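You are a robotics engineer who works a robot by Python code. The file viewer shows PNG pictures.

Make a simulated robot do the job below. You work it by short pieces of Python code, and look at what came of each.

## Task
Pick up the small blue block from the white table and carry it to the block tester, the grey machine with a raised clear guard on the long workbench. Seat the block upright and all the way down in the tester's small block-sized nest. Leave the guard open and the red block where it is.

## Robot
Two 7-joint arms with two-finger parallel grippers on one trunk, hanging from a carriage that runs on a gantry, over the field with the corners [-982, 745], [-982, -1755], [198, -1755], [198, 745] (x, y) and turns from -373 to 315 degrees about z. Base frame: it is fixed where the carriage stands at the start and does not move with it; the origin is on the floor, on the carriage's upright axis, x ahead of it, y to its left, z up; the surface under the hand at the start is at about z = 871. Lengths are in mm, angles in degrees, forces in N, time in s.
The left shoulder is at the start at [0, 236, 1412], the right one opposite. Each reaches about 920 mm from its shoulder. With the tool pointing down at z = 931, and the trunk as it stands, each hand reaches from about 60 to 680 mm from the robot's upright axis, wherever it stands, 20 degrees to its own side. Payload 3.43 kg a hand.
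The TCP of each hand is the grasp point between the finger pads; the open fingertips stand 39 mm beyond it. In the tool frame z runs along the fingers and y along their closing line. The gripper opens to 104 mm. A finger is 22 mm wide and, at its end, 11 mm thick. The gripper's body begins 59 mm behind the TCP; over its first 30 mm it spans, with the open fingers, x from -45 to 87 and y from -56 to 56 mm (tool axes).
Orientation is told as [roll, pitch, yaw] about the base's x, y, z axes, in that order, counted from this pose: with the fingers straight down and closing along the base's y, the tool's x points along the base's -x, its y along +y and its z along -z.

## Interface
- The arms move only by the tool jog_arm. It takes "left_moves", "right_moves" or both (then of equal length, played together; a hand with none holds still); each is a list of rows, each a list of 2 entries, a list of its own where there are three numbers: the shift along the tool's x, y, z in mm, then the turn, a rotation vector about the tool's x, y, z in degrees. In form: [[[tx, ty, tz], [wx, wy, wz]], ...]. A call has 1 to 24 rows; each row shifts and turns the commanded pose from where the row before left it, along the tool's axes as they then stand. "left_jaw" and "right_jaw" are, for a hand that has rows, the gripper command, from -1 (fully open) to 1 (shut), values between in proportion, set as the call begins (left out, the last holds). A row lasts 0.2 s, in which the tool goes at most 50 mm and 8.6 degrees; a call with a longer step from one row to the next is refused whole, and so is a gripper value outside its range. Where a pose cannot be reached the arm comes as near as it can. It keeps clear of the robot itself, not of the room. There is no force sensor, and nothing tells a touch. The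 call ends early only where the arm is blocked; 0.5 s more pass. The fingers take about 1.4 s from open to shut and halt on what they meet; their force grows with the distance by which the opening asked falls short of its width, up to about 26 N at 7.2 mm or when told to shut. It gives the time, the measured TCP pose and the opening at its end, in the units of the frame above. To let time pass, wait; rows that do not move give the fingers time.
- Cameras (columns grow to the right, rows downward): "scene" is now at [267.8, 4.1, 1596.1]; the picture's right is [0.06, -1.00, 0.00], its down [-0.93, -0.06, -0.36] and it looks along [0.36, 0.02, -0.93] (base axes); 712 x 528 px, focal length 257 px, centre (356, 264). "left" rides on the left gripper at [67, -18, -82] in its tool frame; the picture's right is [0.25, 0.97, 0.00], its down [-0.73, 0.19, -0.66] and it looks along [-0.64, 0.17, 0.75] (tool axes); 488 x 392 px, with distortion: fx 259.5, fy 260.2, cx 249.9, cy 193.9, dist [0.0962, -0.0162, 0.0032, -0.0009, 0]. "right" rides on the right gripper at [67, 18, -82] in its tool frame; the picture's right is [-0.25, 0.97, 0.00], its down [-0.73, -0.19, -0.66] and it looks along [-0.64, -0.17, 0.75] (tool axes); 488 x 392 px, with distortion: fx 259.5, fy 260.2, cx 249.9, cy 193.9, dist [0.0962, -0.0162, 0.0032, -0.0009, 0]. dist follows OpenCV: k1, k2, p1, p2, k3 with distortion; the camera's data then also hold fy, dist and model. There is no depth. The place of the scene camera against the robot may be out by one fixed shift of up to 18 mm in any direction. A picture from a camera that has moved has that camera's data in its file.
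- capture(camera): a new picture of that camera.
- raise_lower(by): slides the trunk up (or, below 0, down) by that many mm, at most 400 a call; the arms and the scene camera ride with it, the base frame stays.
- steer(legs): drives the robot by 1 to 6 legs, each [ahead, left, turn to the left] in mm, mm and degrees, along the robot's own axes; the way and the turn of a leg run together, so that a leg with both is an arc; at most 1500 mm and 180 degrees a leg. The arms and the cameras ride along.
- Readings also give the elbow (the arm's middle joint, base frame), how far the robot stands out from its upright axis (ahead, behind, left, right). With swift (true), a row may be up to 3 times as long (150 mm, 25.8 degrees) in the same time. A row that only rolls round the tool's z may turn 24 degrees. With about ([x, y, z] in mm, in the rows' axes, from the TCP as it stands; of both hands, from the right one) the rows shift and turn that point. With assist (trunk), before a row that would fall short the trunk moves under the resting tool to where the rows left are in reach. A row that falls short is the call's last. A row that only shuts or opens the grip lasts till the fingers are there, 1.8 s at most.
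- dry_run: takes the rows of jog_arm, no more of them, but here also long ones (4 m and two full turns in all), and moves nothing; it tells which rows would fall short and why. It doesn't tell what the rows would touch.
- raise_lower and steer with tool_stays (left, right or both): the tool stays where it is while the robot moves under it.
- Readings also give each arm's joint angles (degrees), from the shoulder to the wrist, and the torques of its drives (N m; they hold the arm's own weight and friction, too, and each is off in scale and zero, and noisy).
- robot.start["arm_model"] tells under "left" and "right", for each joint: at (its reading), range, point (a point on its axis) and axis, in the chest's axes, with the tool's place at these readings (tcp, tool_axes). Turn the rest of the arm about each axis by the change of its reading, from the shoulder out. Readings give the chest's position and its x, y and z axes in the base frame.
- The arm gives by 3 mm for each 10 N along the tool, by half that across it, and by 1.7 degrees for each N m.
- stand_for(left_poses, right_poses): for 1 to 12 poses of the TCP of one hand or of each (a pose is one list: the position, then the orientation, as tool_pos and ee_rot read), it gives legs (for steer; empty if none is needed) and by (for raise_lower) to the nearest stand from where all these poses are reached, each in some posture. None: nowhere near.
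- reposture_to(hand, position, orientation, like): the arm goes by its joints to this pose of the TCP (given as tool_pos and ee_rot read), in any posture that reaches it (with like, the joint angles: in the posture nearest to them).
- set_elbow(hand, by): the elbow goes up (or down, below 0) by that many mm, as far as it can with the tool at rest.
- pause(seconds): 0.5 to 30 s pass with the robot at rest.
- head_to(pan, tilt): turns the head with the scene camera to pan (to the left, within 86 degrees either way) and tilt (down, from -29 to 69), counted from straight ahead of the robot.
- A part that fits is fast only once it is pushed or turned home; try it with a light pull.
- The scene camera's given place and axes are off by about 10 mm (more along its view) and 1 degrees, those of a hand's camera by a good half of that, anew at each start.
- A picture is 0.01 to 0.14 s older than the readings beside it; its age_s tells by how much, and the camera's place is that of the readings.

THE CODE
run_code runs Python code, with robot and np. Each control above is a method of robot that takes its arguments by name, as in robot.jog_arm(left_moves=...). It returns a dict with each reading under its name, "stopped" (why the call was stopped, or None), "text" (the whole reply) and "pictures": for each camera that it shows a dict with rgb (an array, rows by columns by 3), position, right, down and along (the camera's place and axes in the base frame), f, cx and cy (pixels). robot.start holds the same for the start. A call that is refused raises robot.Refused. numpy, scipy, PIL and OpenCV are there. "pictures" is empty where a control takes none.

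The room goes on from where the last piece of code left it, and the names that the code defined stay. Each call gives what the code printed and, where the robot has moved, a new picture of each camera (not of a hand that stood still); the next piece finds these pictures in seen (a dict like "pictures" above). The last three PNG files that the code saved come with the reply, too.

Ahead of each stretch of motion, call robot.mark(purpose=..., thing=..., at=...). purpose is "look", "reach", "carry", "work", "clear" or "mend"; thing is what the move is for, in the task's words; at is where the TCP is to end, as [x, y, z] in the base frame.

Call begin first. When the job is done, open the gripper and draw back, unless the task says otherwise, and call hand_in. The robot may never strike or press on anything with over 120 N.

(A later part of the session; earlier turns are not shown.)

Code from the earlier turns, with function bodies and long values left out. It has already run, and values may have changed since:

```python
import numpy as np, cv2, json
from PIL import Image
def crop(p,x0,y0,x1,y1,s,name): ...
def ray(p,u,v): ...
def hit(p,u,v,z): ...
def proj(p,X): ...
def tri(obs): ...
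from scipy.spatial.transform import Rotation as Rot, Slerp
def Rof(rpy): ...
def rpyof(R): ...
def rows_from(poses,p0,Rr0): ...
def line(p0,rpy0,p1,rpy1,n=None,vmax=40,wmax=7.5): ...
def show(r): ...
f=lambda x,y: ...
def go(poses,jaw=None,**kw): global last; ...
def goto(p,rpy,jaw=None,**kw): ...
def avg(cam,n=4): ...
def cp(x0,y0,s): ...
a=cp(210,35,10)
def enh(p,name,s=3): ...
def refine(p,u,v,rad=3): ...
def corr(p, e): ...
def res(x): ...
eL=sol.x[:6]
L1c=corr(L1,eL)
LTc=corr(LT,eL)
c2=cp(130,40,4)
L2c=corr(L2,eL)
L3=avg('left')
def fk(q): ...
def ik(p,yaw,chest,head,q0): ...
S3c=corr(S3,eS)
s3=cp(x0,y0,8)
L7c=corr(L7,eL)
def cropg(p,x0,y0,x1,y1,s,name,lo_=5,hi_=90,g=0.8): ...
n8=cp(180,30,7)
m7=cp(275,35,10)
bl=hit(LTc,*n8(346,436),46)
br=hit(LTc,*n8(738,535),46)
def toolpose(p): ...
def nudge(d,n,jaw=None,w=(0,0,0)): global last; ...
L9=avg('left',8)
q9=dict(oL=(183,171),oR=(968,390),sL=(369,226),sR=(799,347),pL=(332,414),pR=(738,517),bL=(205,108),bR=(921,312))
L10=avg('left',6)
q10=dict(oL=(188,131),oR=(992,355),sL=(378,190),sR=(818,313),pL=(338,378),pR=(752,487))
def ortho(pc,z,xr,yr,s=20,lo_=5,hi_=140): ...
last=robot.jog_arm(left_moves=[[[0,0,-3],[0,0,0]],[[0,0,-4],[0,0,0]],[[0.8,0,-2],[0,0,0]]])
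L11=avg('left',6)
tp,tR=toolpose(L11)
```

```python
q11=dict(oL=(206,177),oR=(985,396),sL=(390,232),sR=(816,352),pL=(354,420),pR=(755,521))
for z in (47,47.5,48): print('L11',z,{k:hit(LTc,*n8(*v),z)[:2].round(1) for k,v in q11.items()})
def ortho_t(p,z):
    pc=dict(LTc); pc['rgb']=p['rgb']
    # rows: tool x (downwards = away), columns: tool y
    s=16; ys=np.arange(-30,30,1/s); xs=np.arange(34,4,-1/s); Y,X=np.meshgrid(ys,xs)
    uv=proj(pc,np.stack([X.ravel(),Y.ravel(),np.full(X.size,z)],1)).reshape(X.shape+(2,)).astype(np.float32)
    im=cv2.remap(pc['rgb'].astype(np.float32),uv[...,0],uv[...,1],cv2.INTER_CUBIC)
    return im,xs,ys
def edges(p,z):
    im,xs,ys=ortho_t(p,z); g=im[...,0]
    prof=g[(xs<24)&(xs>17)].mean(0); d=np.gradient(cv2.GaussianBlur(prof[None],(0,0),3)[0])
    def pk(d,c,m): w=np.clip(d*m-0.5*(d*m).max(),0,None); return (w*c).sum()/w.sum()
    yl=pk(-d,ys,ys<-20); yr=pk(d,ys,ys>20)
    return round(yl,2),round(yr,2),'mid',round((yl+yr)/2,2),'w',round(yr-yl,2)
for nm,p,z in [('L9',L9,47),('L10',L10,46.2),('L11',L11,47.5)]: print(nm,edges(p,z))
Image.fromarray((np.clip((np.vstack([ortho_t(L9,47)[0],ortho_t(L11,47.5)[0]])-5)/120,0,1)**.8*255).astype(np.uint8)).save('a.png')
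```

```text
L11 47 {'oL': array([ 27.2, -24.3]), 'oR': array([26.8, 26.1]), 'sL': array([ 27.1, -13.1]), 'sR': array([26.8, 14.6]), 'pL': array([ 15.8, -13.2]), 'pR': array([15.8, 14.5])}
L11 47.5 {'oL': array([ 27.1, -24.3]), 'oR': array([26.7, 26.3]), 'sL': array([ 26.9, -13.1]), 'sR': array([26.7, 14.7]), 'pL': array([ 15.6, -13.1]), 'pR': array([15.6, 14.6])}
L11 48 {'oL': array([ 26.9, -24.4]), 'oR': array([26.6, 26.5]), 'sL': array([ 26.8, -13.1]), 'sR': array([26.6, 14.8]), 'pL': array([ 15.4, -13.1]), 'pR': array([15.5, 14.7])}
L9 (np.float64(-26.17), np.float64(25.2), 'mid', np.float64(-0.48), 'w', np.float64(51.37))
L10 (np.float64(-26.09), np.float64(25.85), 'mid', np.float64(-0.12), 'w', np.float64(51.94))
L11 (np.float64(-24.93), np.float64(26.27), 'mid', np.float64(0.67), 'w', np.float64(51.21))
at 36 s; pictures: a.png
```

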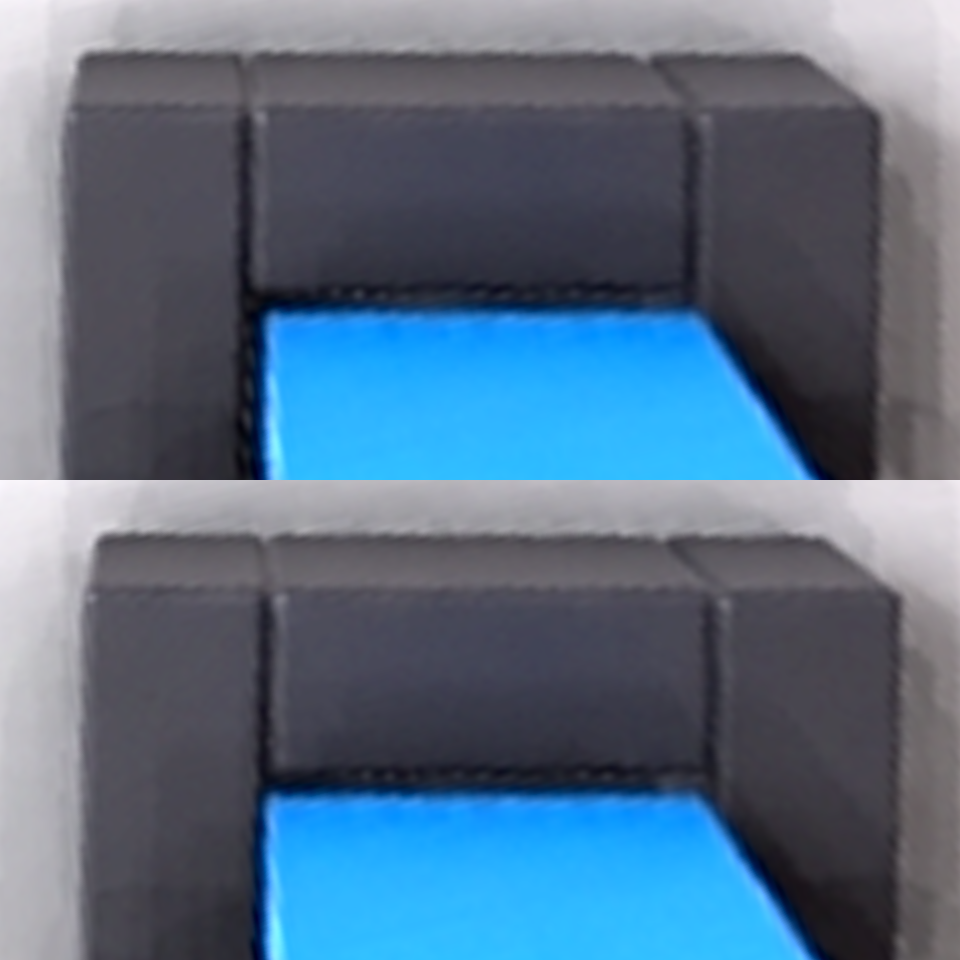

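```python
robot.mark(purpose="carry", thing="small blue block", at=[903.2,-2083,1018])
last=robot.jog_arm(left_moves=[[[0,0.7,0],[0,0,0]],[[0,0,1.2],[0,0,0]],[[0,0,2],[0,0,0]],[[0,0,2],[0,0,0]]]); show(last)
L12=avg('left',6); L12c=corr(L12,eL)
cropg(L12,180,30,340,170,7,'a.png',hi_=140)
tp,tR=toolpose(L12); print(tp,rpyof(tR)); print('block in base',tp+tR@bl,tp+tR@br); print(edges(L12,46))
```

```text
stopped None
t 37.1
left_tool_pos [902.7, -2084.5, 1022.8]
left_ee_rot [0.0, -0.7, -89.8]
left_finger_gap 27.1
left_joint angles [54.5, 18.9, 37.9, 42.4, 138.0, 122.6, 82.9]
left_joint torques [-2.86, 16.98, 15.53, 5.88, 0.12, -0.35, 0.41]
left_elbow [595.5, -1865.1, 1213.8]
right_tool_pos [-46.0, -2076.0, 1143.1]
robot x, y, heading [187.6, -1748.3, -89.3]
chest position [189.2, -1746.8, 1423.8]
stands out [399.0, 208.0, 769.0, 307.0]
[  903.76 -2084.03  1022.48] [  0.03  -0.57 -89.74]
block in base [  890.22 -2069.51   976.32] [  917.15 -2069.43   976.34]
(np.float64(-26.05), np.float64(25.52), 'mid', np.float64(-0.27), 'w', np.float64(51.56))
at 37 s; pictures: scene, a.png
```

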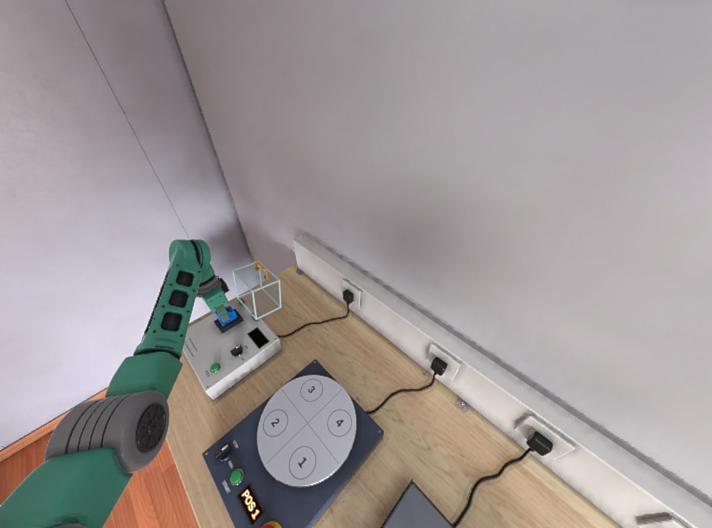

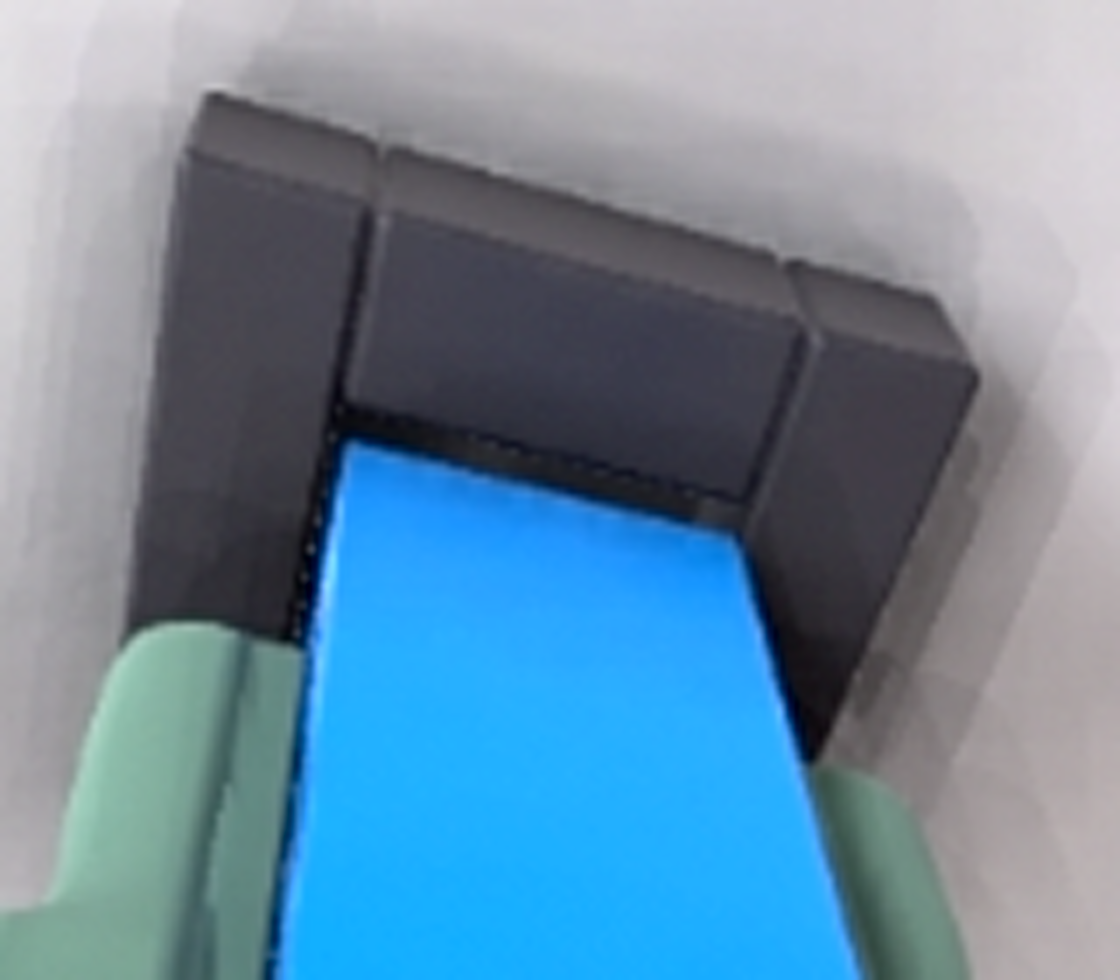

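```python
robot.mark(purpose="mend", thing="small blue block", at=[903.2,-2081.5,1020.5])
last=robot.jog_arm(left_moves=[[[0,-0.1,-0.4],[0,-0.8,0]],[[0,-0.1,-0.3],[0,-1.0,0]],[[0,0,-0.3],[0,-0.8,0]]],about=[-30.5,0,46]); show(last)
L13=avg('left',6); L13c=corr(L13,eL)
cropg(L13,180,30,340,170,7,'a.png',hi_=140)
tp,tR=toolpose(L13); print(tp,rpyof(tR)); print('block in base',tp+tR@bl,tp+tR@br,'far',tp+tR@[-30.5,0,46]); print(edges(L13,44))
```

```text
stopped None
t 37.9
left_tool_pos [902.7, -2082.8, 1020.6]
left_ee_rot [-0.1, -3.0, -89.7]
left_finger_gap 27.1
left_joint angles [55.4, 17.3, 38.1, 44.4, 140.8, 121.5, 83.1]
left_joint torques [-2.43, 16.47, 15.57, 6.2, -0.12, -0.15, 0.49]
left_elbow [592.7, -1858.8, 1208.4]
right_tool_pos [-45.9, -2076.4, 1143.2]
robot x, y, heading [187.7, -1748.4, -89.3]
chest position [189.3, -1747.1, 1423.6]
stands out [388.0, 208.0, 769.0, 307.0]
[  903.74 -2080.14  1019.97] [ -0.04  -2.9  -89.6 ]
block in base [  890.12 -2067.54   973.28] [  917.04 -2067.4    973.26] far [  903.94 -2112.93   975.57]
(np.float64(-26.0), np.float64(25.32), 'mid', np.float64(-0.34), 'w', np.float64(51.33))
at 38 s; pictures: scene, a.png
```

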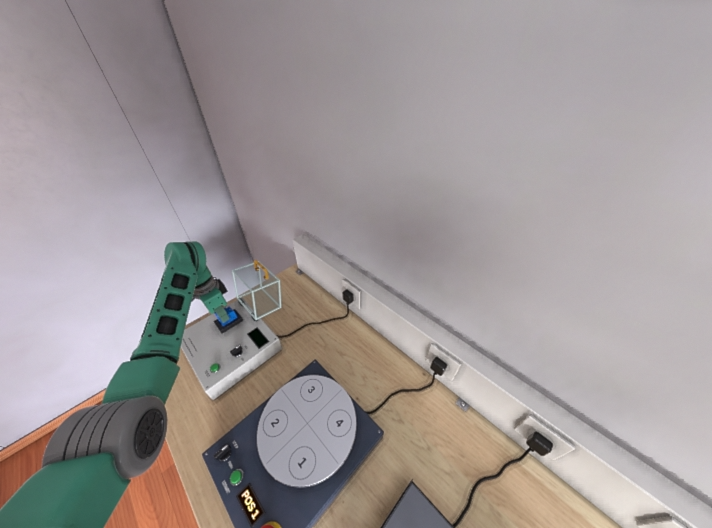

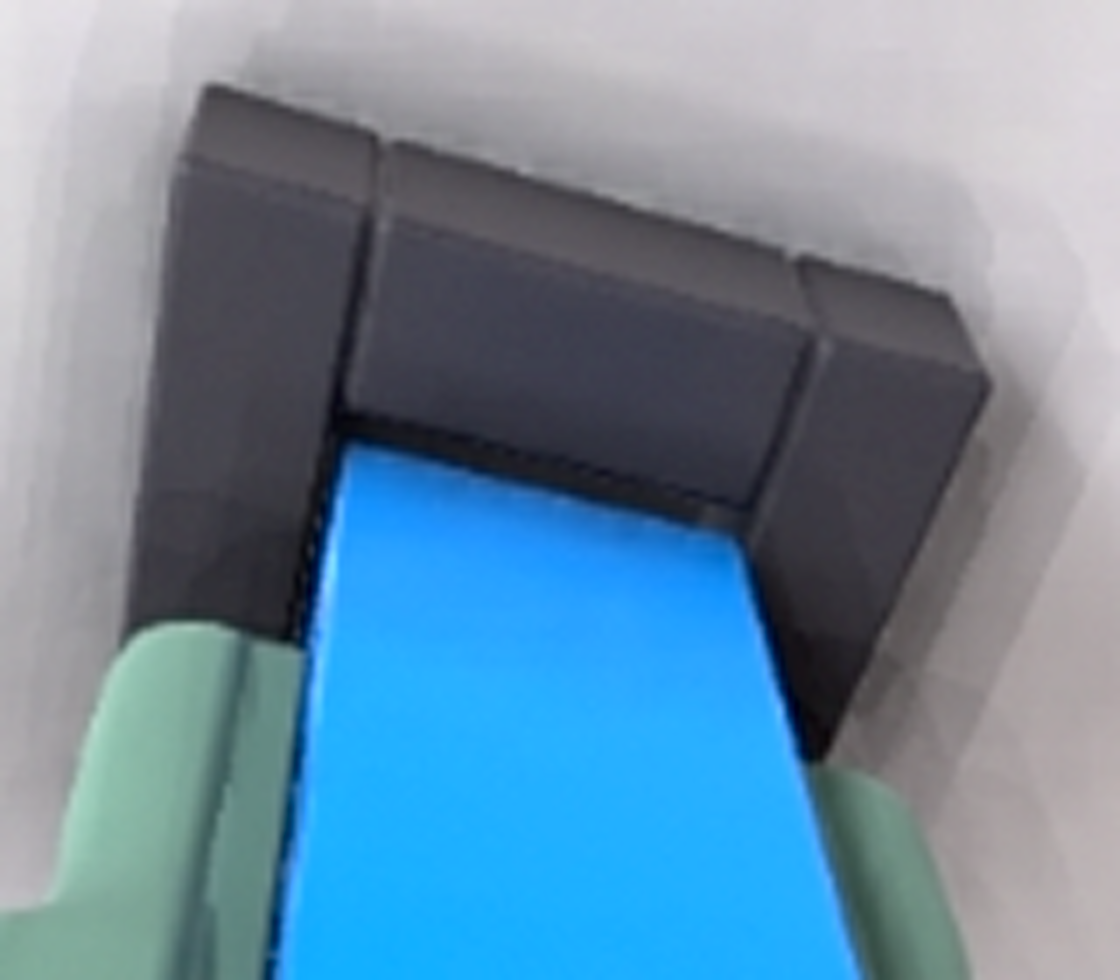

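```python
last=robot.jog_arm(left_moves=[[[0.8,0,0],[0,0,0]],[[1.0,0,0],[0,0,0]],[[0.9,0,0],[0,0,0]]]); show(last)
L14=avg('left',6); L14c=corr(L14,eL)
cropg(L14,180,30,340,170,7,'a.png',hi_=140)
tp,tR=toolpose(L14); print(tp,rpyof(tR)); print('block in base',tp+tR@bl,tp+tR@br,'far',tp+tR@[-30.5,0,46]); print(edges(L14,44))
```

```text
stopped None
t 38.8
left_tool_pos [903.1, -2079.6, 1018.5]
left_ee_rot [0.2, -2.9, -89.5]
left_finger_gap 27.1
left_joint angles [55.4, 16.6, 38.3, 45.0, 140.6, 121.3, 83.3]
left_joint torques [-1.81, 17.97, 16.74, 8.07, -0.17, 0.31, 0.31]
left_elbow [589.1, -1860.5, 1207.5]
right_tool_pos [-46.1, -2076.7, 1143.4]
robot x, y, heading [187.7, -1748.4, -89.3]
chest position [189.2, -1747.3, 1423.5]
stands out [386.0, 207.0, 768.0, 307.0]
[  902.35 -2079.36  1018.91] [  0.24  -2.94 -89.51]
block in base [  888.93 -2066.82   972.14] [  915.85 -2066.62   972.26] far [  902.82 -2112.18   974.53]
(np.float64(-25.29), np.float64(26.91), 'mid', np.float64(0.81), 'w', np.float64(52.19))
at 39 s; pictures: scene, a.png
```

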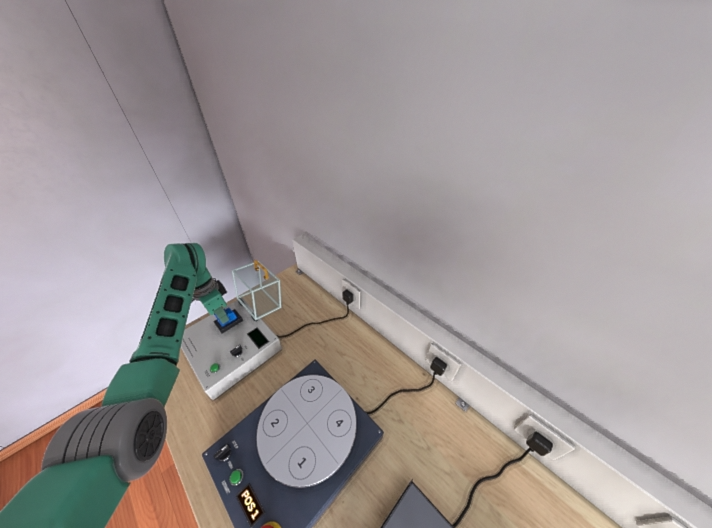

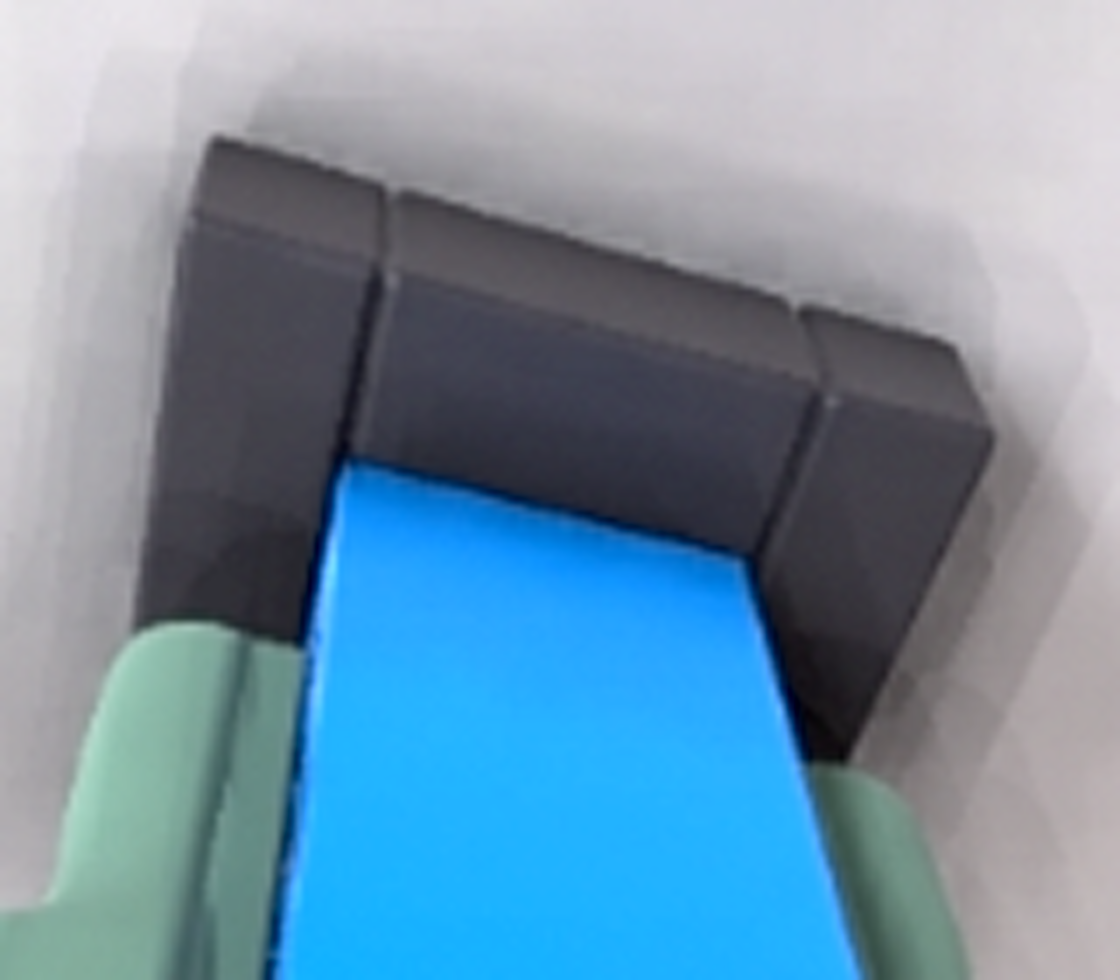

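```python
robot.mark(purpose="carry", thing="small blue block", at=[903,-2082.5,1011])
last=robot.jog_arm(left_moves=[[[0,0,0.7],[0,1.0,0]],[[-0.5,0,1.3],[0,1.0,0]],[[-0.8,0.2,2],[0,0.9,0]],[[-0.6,0.2,2],[0,0,0]],[[0,0,1.5],[0,0,0]]],about=[15,0,43]); show(last)
L15=avg('left',6); L15c=corr(L15,eL)
cropg(L15,180,50,340,190,7,'a.png',hi_=140)
tp,tR=toolpose(L15); print(tp,rpyof(tR)); print('block in base',tp+tR@bl,tp+tR@br,'far',tp+tR@[-30.5,0,46])
```

```text
stopped None
t 40.1
left_tool_pos [902.8, -2083.4, 1010.1]
left_ee_rot [0.2, 0.1, -89.7]
left_finger_gap 27.1
left_joint angles [54.3, 19.4, 36.3, 42.0, 138.5, 120.7, 84.2]
left_joint torques [-2.02, 20.04, 18.62, 8.44, 0.29, 0.14, 0.3]
left_elbow [596.0, -1865.0, 1211.5]
right_tool_pos [-46.3, -2076.2, 1143.3]
robot x, y, heading [187.7, -1748.4, -89.3]
chest position [189.0, -1746.9, 1423.6]
stands out [401.0, 208.0, 769.0, 307.0]
[  904.3  -2081.94  1008.74] [  0.23   0.11 -89.67]
block in base [  890.9  -2066.89   962.71] [  917.83 -2066.78   962.82] far [  904.66 -2112.35   962.68]
at 40 s; pictures: scene, left, a.png
```

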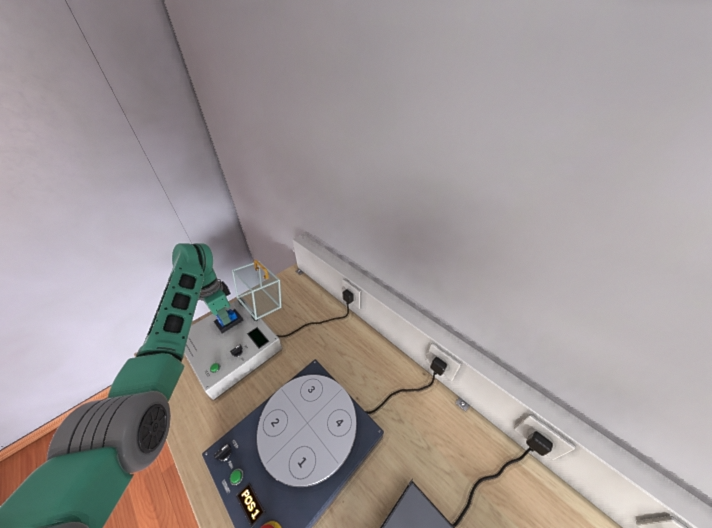

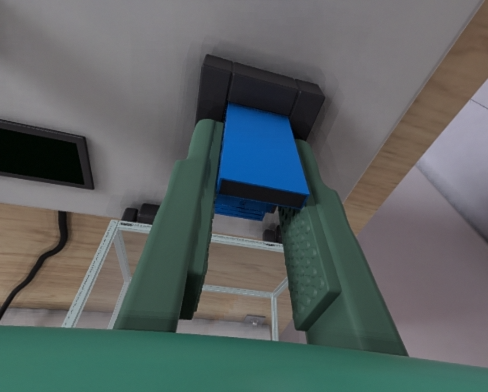

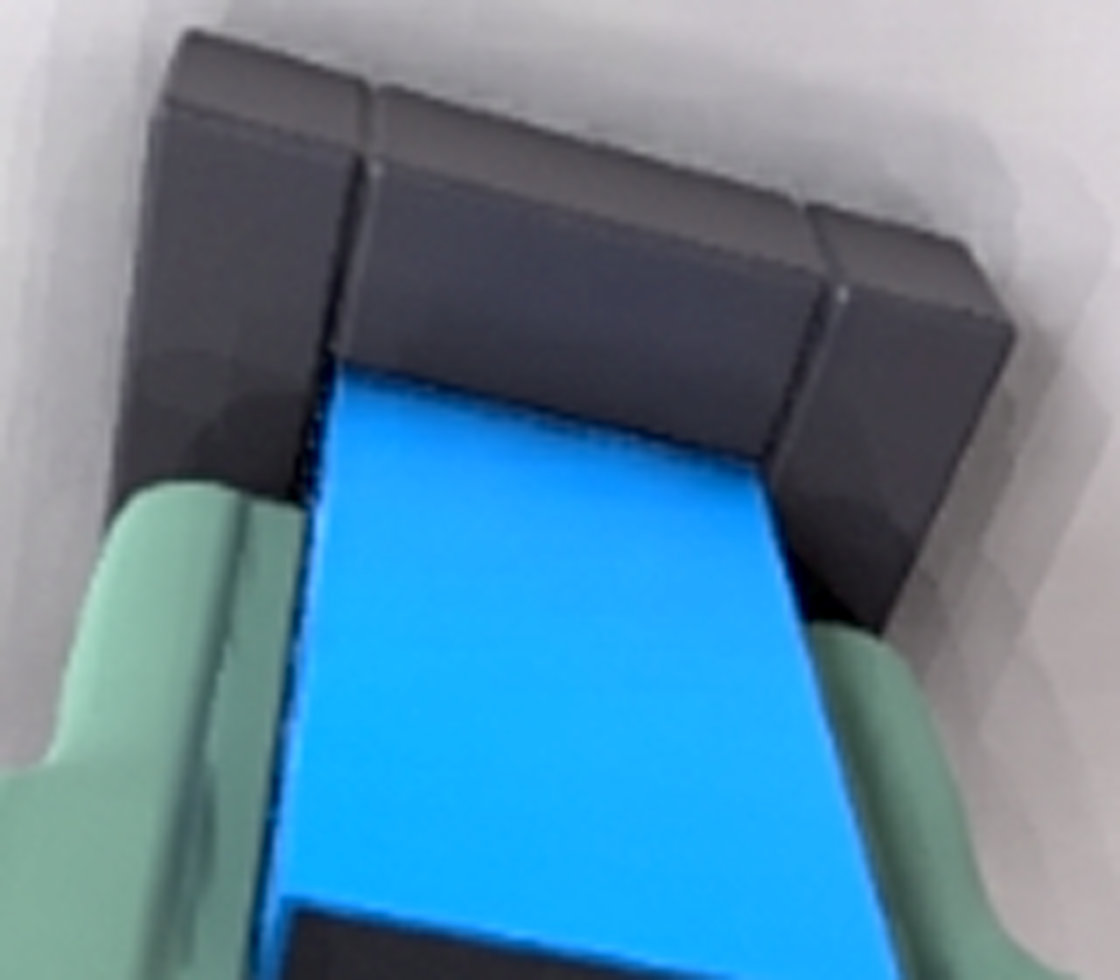

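```python
robot.mark(purpose="carry", thing="small blue block", at=[903,-2082.5,1006])
last=robot.jog_arm(left_moves=[[[0,0,2],[0,0,0]],[[0,0,2.5],[0,0,0]],[[0,0,2],[0,0,0]]]); show(last)
L16=avg('left',6); L16c=corr(L16,eL)
cropg(L16,180,50,340,190,7,'a.png',hi_=140)
tp,tR=toolpose(L16); print(tp,rpyof(tR)); print('block in base',tp+tR@bl,tp+tR@br,'far',tp+tR@[-30.5,0,46])
```

```text
stopped None
t 41.0
left_tool_pos [902.3, -2084.3, 1006.9]
left_ee_rot [0.0, -0.1, -89.8]
left_finger_gap 27.1
left_joint angles [54.4, 19.6, 35.9, 42.0, 139.1, 120.2, 84.3]
left_joint torques [-1.66, 17.33, 15.46, 6.81, -0.05, -0.71, 0.34]
left_elbow [595.0, -1868.1, 1211.3]
right_tool_pos [-46.3, -2076.1, 1143.2]
robot x, y, heading [187.6, -1748.4, -89.3]
chest position [189.0, -1746.9, 1423.8]
stands out [400.0, 208.0, 769.0, 307.0]
[  903.99 -2083.21  1006.96] [ -0.03  -0.14 -89.72]
block in base [  890.4  -2068.35   960.93] [  917.32 -2068.26   960.92] far [  904.12 -2113.82   961.04]
at 41 s; pictures: scene, a.png
```

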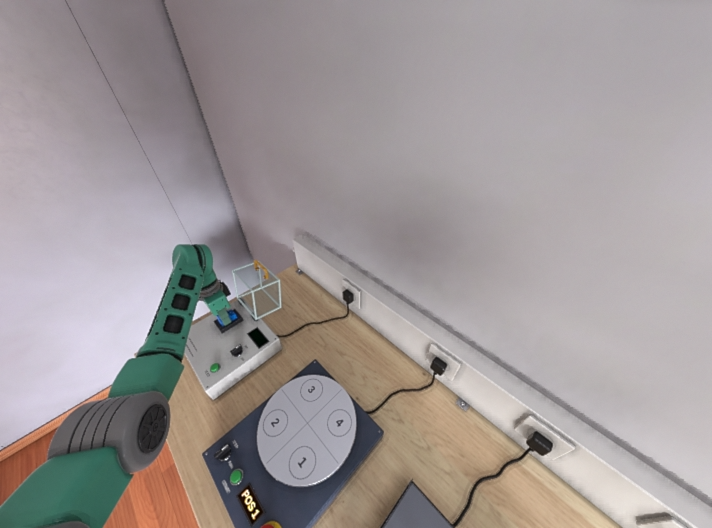

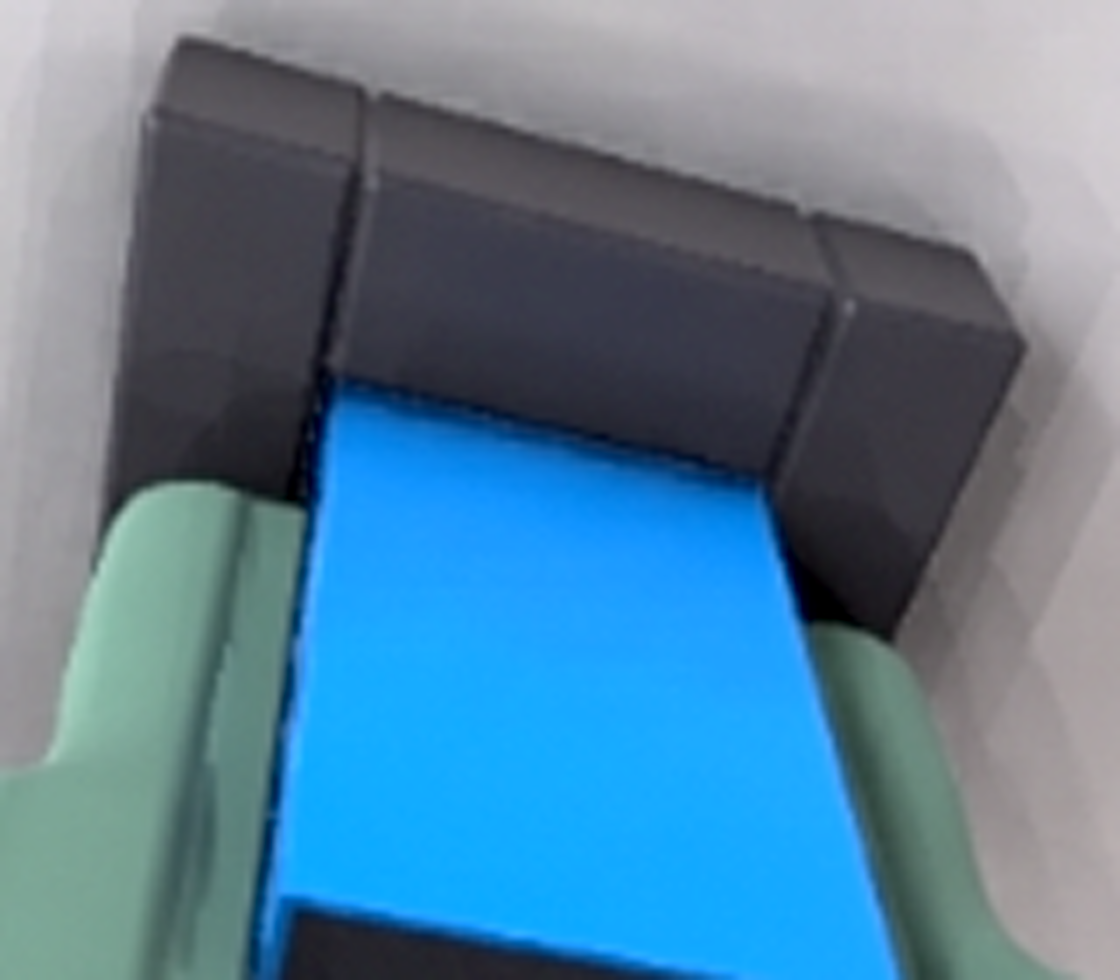

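```python
n16=cp(180,50,7)
for z in (30,31,32): print('rim',z,hit(LTc,*n16(148,112),z),hit(LTc,*n16(1026,340),z))
for z in (45,46,47): print('base',z,hit(LTc,*n16(180,36),z),hit(LTc,*n16(970,247),z))
# pocket floor from the approach picture: foot of the right and far inner walls
o,d=ray(L7c,*m7(440,925)); Xr=hit(L7c,*m7(478,995),975.5)
print('inner far corner',Xr,'floor z by x',(o+d*(Xr[0]-o[0])/d[0])[2],'by y',(o+d*(Xr[1]-o[1])/d[1])[2])
print('tab top in tool',hit(LTc,*n16(283,897),-17.5))
```

```text
rim 30 [ 27.4  -25.69  30.  ] [27.55 24.41 30.  ]
rim 31 [ 27.1  -25.78  31.  ] [27.25 24.8  31.  ]
rim 32 [ 26.8  -25.86  32.  ] [26.96 25.2  32.  ]
base 45 [ 27.39 -25.64  45.  ] [27.63 24.28 45.  ]
base 46 [ 27.13 -25.72  46.  ] [27.37 24.62 46.  ]
base 47 [ 26.87 -25.79  47.  ] [27.11 24.96 47.  ]
inner far corner [  916.51 -2113.28   975.5 ] floor z by x 961.1644832562749 by y 962.6079552806771
tab top in tool [ 14.72 -13.11 -17.5 ]
at 41 s; pictures: none, as the robot has not moved
```

```python
robot.mark(purpose="clear", thing="small blue block", at=[903,-2082.5,1008])
last=robot.jog_arm(left_moves=[[[0,0,-3],[0,0,0]]])
last=robot.jog_arm(left_moves=[[[0,0,0],[0,0,0]]],left_jaw=0.2); show(last)
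L17=avg('left',3); cropg(L17,170,50,350,230,6,'a.png',hi_=160)
if last['left_finger_gap']>36:
    robot.mark(purpose="clear", thing="small blue block", at=[903,-2083,1075])
    last=robot.jog_arm(left_moves=[[[0,0,-8],[0,0,0]],[[0,0,-20],[0,0,0]],[[0,0,-24],[0,0,0]],[[0,0,-14],[0,0,0]]]); show(last)
    L18=avg('left',6); cropg(L18,180,20,340,190,6,'b.png',hi_=160)
```

```text
stopped None
t 42.1
left_tool_pos [902.0, -2082.9, 1005.6]
left_ee_rot [0.1, 0.0, -89.8]
left_finger_gap 41.2
left_joint angles [54.4, 19.5, 35.8, 42.0, 138.9, 120.2, 84.4]
left_joint torques [-2.61, 18.94, 18.55, 8.79, 0.18, 0.22, 0.25]
left_elbow [594.3, -1866.8, 1208.7]
right_tool_pos [-46.0, -2076.3, 1143.3]
robot x, y, heading [187.7, -1748.4, -89.3]
chest position [189.2, -1747.0, 1423.6]
stands out [400.0, 208.0, 769.0, 307.0]
stopped None
t 43.4
left_tool_pos [902.3, -2083.4, 1071.1]
left_ee_rot [0.1, 0.0, -89.7]
left_finger_gap 41.2
left_joint angles [54.3, 19.2, 42.2, 44.0, 130.7, 133.3, 76.3]
left_joint torques [-3.17, 19.66, 18.59, 7.91, 0.2, 0.3, 0.29]
left_elbow [597.9, -1866.8, 1220.5]
right_tool_pos [-46.1, -2076.3, 1143.3]
robot x, y, heading [187.7, -1748.4, -89.3]
chest position [187.4, -1748.0, 1418.2]
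stands out [401.0, 209.0, 768.0, 307.0]
at 43 s; pictures: scene, left, a.png, b.png
```

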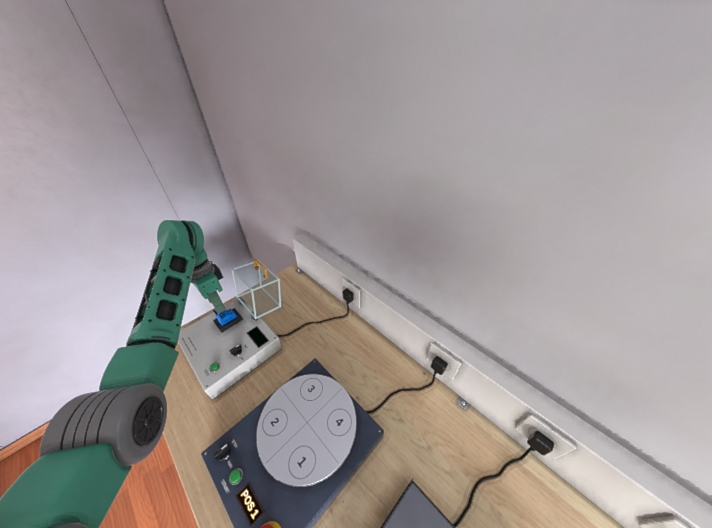

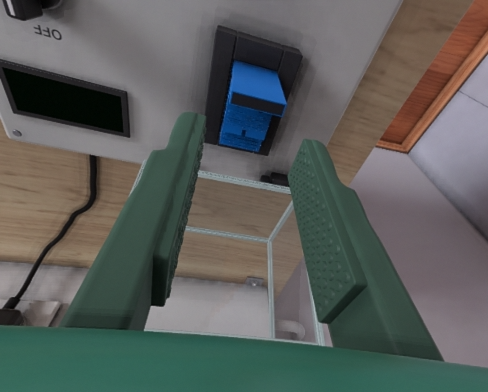

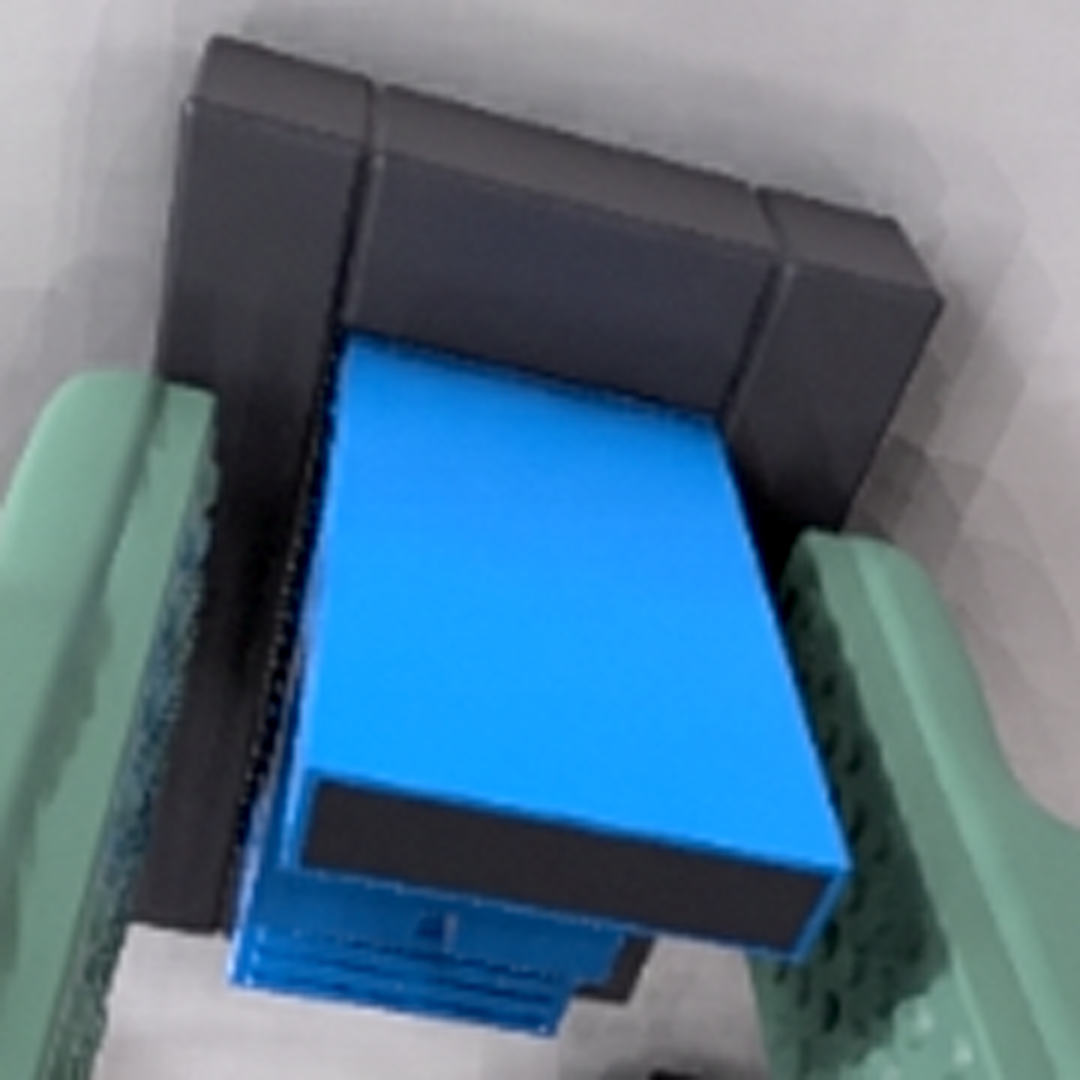

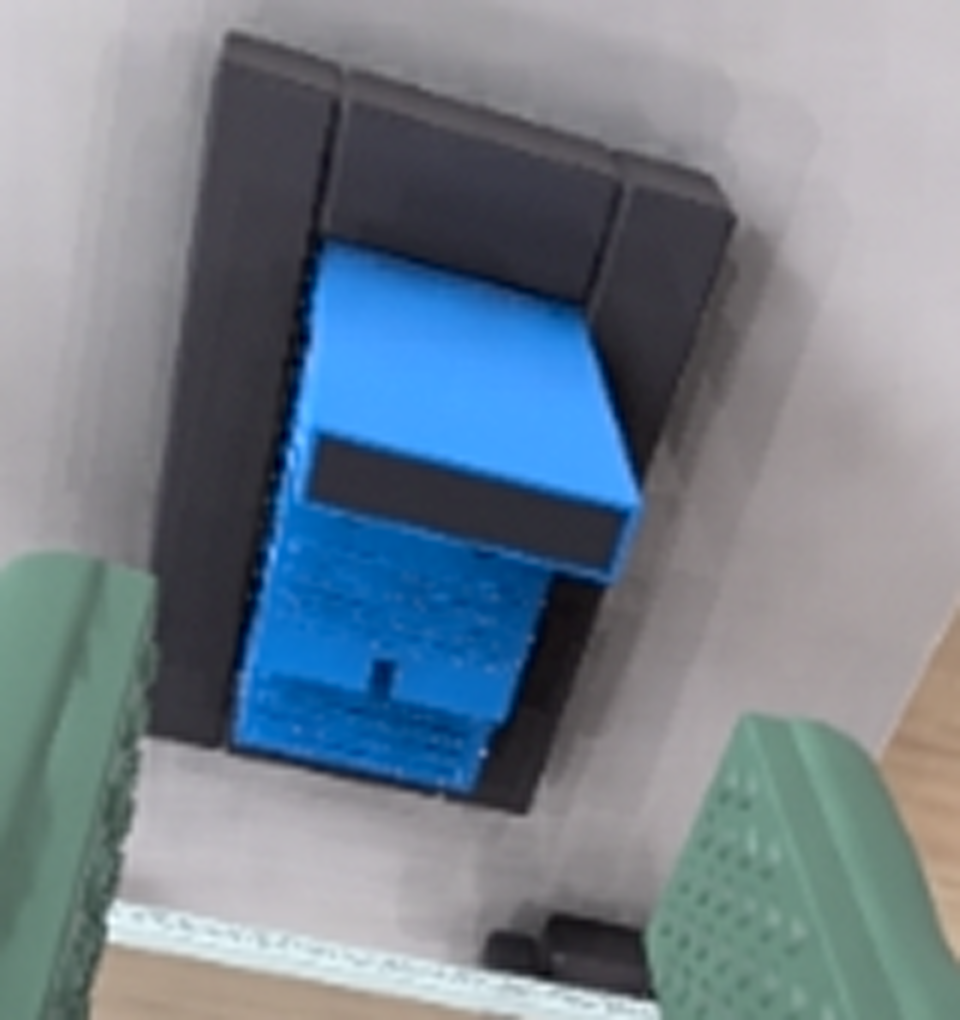

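```python
n17=cp(170,50,6); n18=cp(180,20,6); L17c=corr(L17,eL); L18c=corr(L18,eL)
for nm,u,v in [('tabL',(311,768),(312,426)),('tabR',(851,866),(643,503)),('stepL',(228,982),(231,748)),('stepR',(556,1036),(474,794)),('nest foot L',(212,36),(228,30)),('rim L',(186,100),(218,66))]:
    print(nm,tri([(L17c,*n17(*u)),(L18c,*n18(*v))]))
robot.mark(purpose="clear", thing="small blue block", at=[860,-1990,1160])
r=goto([860,-1990,1160],[0,0,-90],jaw=-1.0,n=7)
S4=avg('scene',4); crop(S4,158,235,298,395,6,'a.png')
```

```text
tabL (array([  891.12, -2066.62,  1026.37]), [0.4, 0.4])
tabR (array([  917.16, -2066.59,  1025.56]), [0.7, 0.7])
stepL (array([  890.89, -2114.14,   993.49]), [0.2, 0.2])
stepR (array([  917.84, -2112.72,   994.71]), [0.7, 0.7])
nest foot L (array([  878.98, -2053.21,   973.35]), [0.1, 0.1])
rim L (array([  878.84, -2054.27,   983.17]), [0.3, 0.3])
stopped None
t 45.1
left_tool_pos [860.7, -1991.5, 1160.2]
left_ee_rot [0.0, 0.0, -89.8]
left_finger_gap 103.0
left_joint angles [60.2, -6.3, 74.8, 47.3, 112.7, 156.3, 52.3]
left_joint torques [-2.67, 15.12, 18.07, 7.8, 0.14, 0.38, 0.25]
left_elbow [552.3, -1818.1, 1241.6]
right_tool_pos [-46.2, -2076.3, 1143.3]
robot x, y, heading [187.7, -1748.4, -89.3]
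chest position [187.0, -1747.7, 1428.3]
stands out [385.0, 206.0, 737.0, 307.0]
at 45 s; pictures: scene, left, a.png
```

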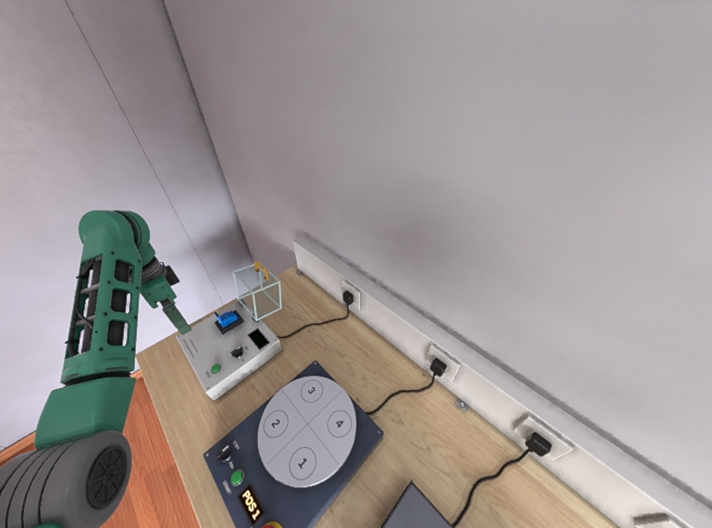

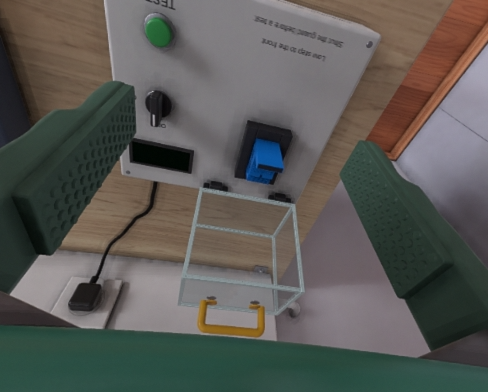

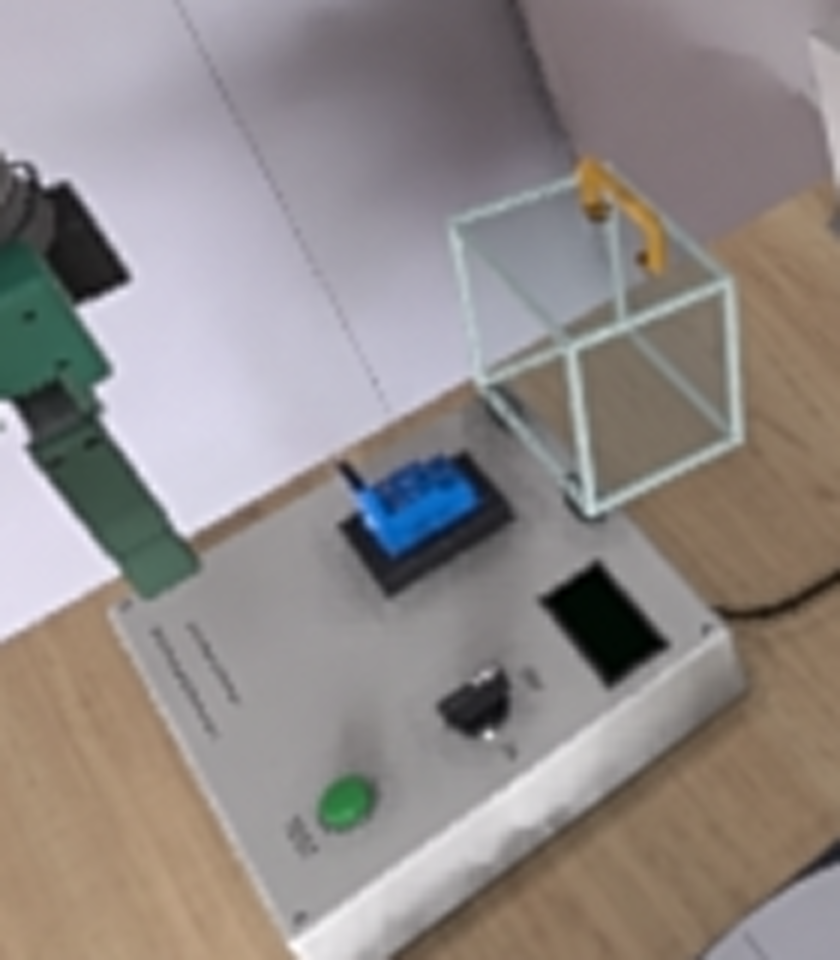

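```python
L19=avg('left',8); L19c=corr(L19,eL)
im=ortho(L19c,961,(740,990),(-1940,-2180),s=4.5,lo_=0,hi_=200)
Image.fromarray(im[::-1,::-1]).save('a.png')
```

```text
at 45 s; pictures: a.png
```

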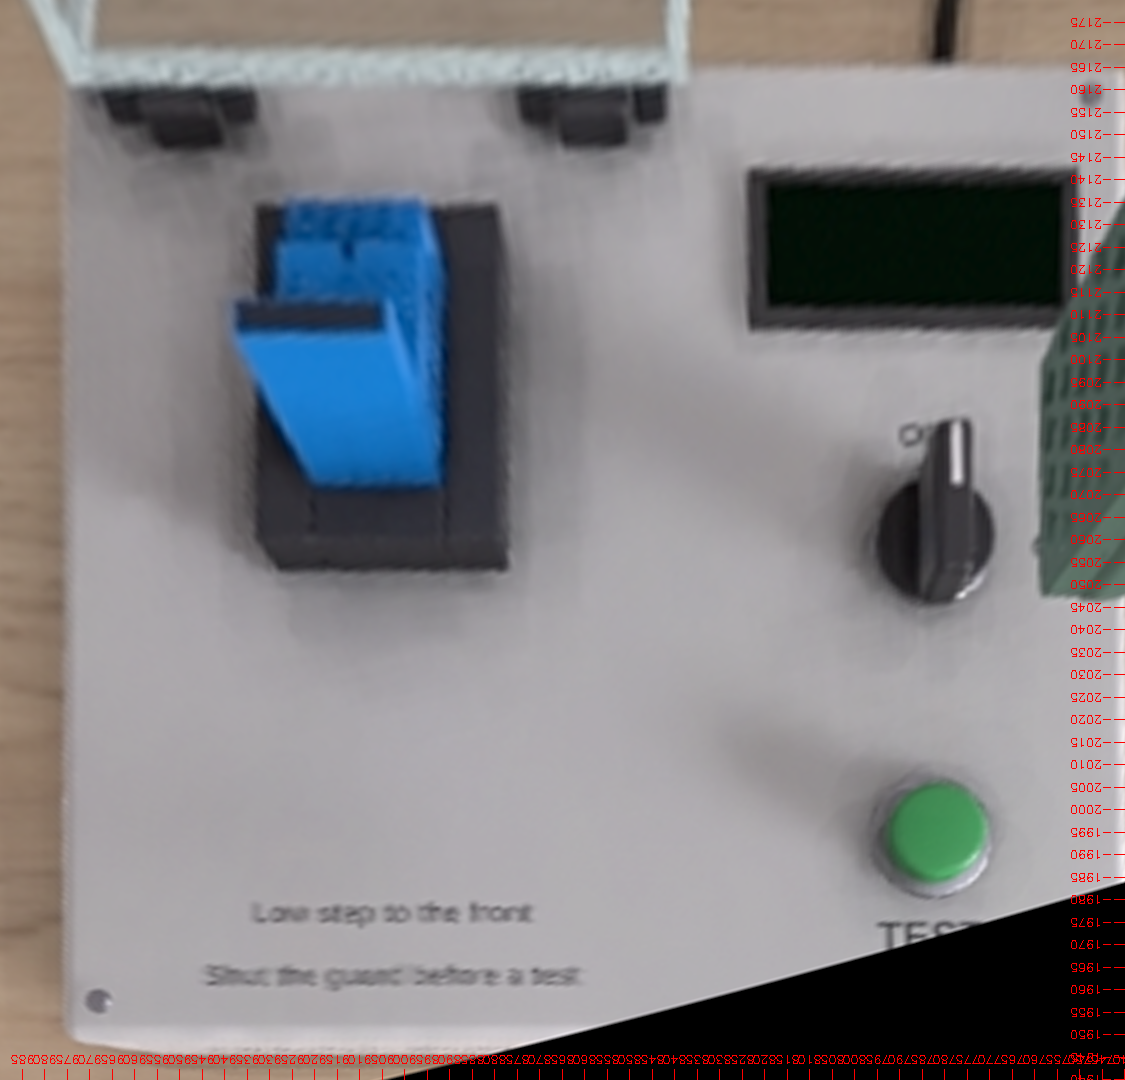

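```python
ch=np.array(last['chest position']); hd=last['robot x, y, heading'][2]; q0=np.array(last['left_joint angles'])
for p,yaw in [([903.5,-2090,1075],0),([903.5,-2090,1011],0),([903.5,-2090,1075],-180),([903.5,-2090,1011],-180)]:
    q,e=ik(p,yaw,ch,hd,np.array([54,19,42,44,130,133,76+yaw+90.])); print(p,yaw,q.round(0),round(e,1),'elbow z',(fk(q)[2][3][2]+ch[2]).round())
pA=line(last['left_tool_pos'],last['left_ee_rot'],[903.5,-2090,1075],[0,0,0],n=15)
pB=line([903.5,-2090,1075],[0,0,0],[903.5,-2090,1011],[0,0,0],n=5)
print(robot.dry_run(left_moves=rows_from(pA+pB,last['left_tool_pos'],Rof(last['left_ee_rot'])))['text'])
pC=[(np.array([903.5,-2090,1075]),Rof([0,0,0])),(np.array([903.5,-2090,1011]),Rof([0,0,0])),(np.array([903.5,-2090,1065]),Rof([0,0,0])),(np.array([903.5,-2090,1065]),Rof([0,0,-90])),(np.array([903.5,-2090,1065]),Rof([0,0,-180])),(np.array([903.5,-2090,1005]),Rof([0,0,-180]))]
print(robot.dry_run(left_moves=rows_from(pC,last['left_tool_pos'],Rof(last['left_ee_rot'])))['text'])
# guard's front top edge, from hand and scene cameras
print('gTL',tri([(L19c,303,290),(S3c,*s3(598,122))]),'gTR',tri([(L19c,183,277),(S3c,*s3(757,287))]))
```

```text
[903.5, -2090, 1075] 0 [ 54.  21.  40.  43. 132. 132. 168.] 0.0 elbow z 1232.0
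[903.5, -2090, 1011] 0 [ 54.  27.  17.  56. 136. 125. 172.] 0.0 elbow z 1196.0
[903.5, -2090, 1075] -180 [ 54.  21.  40.  43. 132. 132. -12.] 0.0 elbow z 1232.0
[903.5, -2090, 1011] -180 [ 54.  22.  33.  42. 139. 120.  -5.] 0.0 elbow z 1215.0
every row is in reach
every row is in reach
gTL (array([  969.27, -2174.72,  1085.49]), [0.3, 0.3]) gTR (array([  840.04, -2174.96,  1087.92]), [0.2, 0.2])
at 45 s; pictures: scene
```

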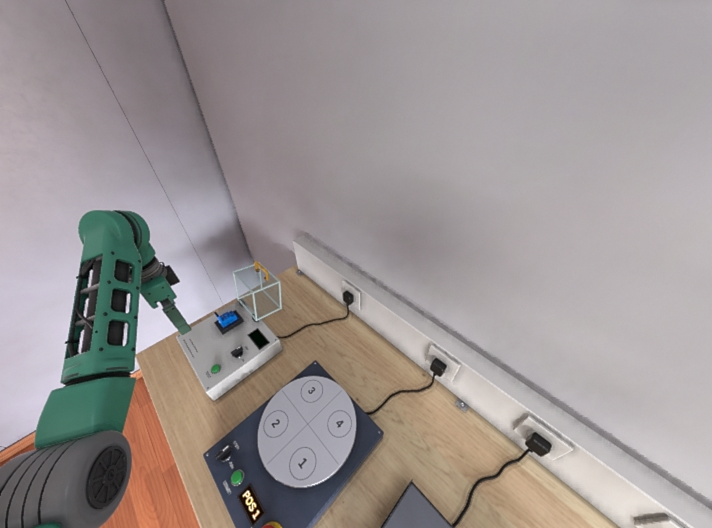

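```python
robot.mark(purpose="mend", thing="small blue block", at=[903.5,-2090,1070])
r=goto([903.5,-2090,1070],[0,0,0.2],jaw=-0.15,n=15)
L20=avg('left',6); L20c=corr(L20,eL); cropg(L20,170,20,350,190,6,'a.png',hi_=160)
tp,tR=toolpose(L20); print(tp,rpyof(tR))
```

```text
stopped None
t 48.8
left_tool_pos [902.6, -2088.5, 1070.9]
left_ee_rot [0.3, 0.1, 0.1]
left_finger_gap 59.6
left_joint angles [53.9, 24.0, 29.1, 52.9, 129.6, 134.9, 165.4]
left_joint torques [-2.27, 19.46, 18.81, 9.25, 0.37, 0.3, 0.2]
left_elbow [599.9, -1872.3, 1218.7]
right_tool_pos [-46.1, -2076.2, 1143.3]
robot x, y, heading [187.7, -1748.4, -89.3]
chest position [186.6, -1748.1, 1431.5]
stands out [406.0, 206.0, 765.0, 307.0]
[  903.3  -2088.66  1071.77] [0.08 0.14 0.02]
at 49 s; pictures: scene, left, a.png
```

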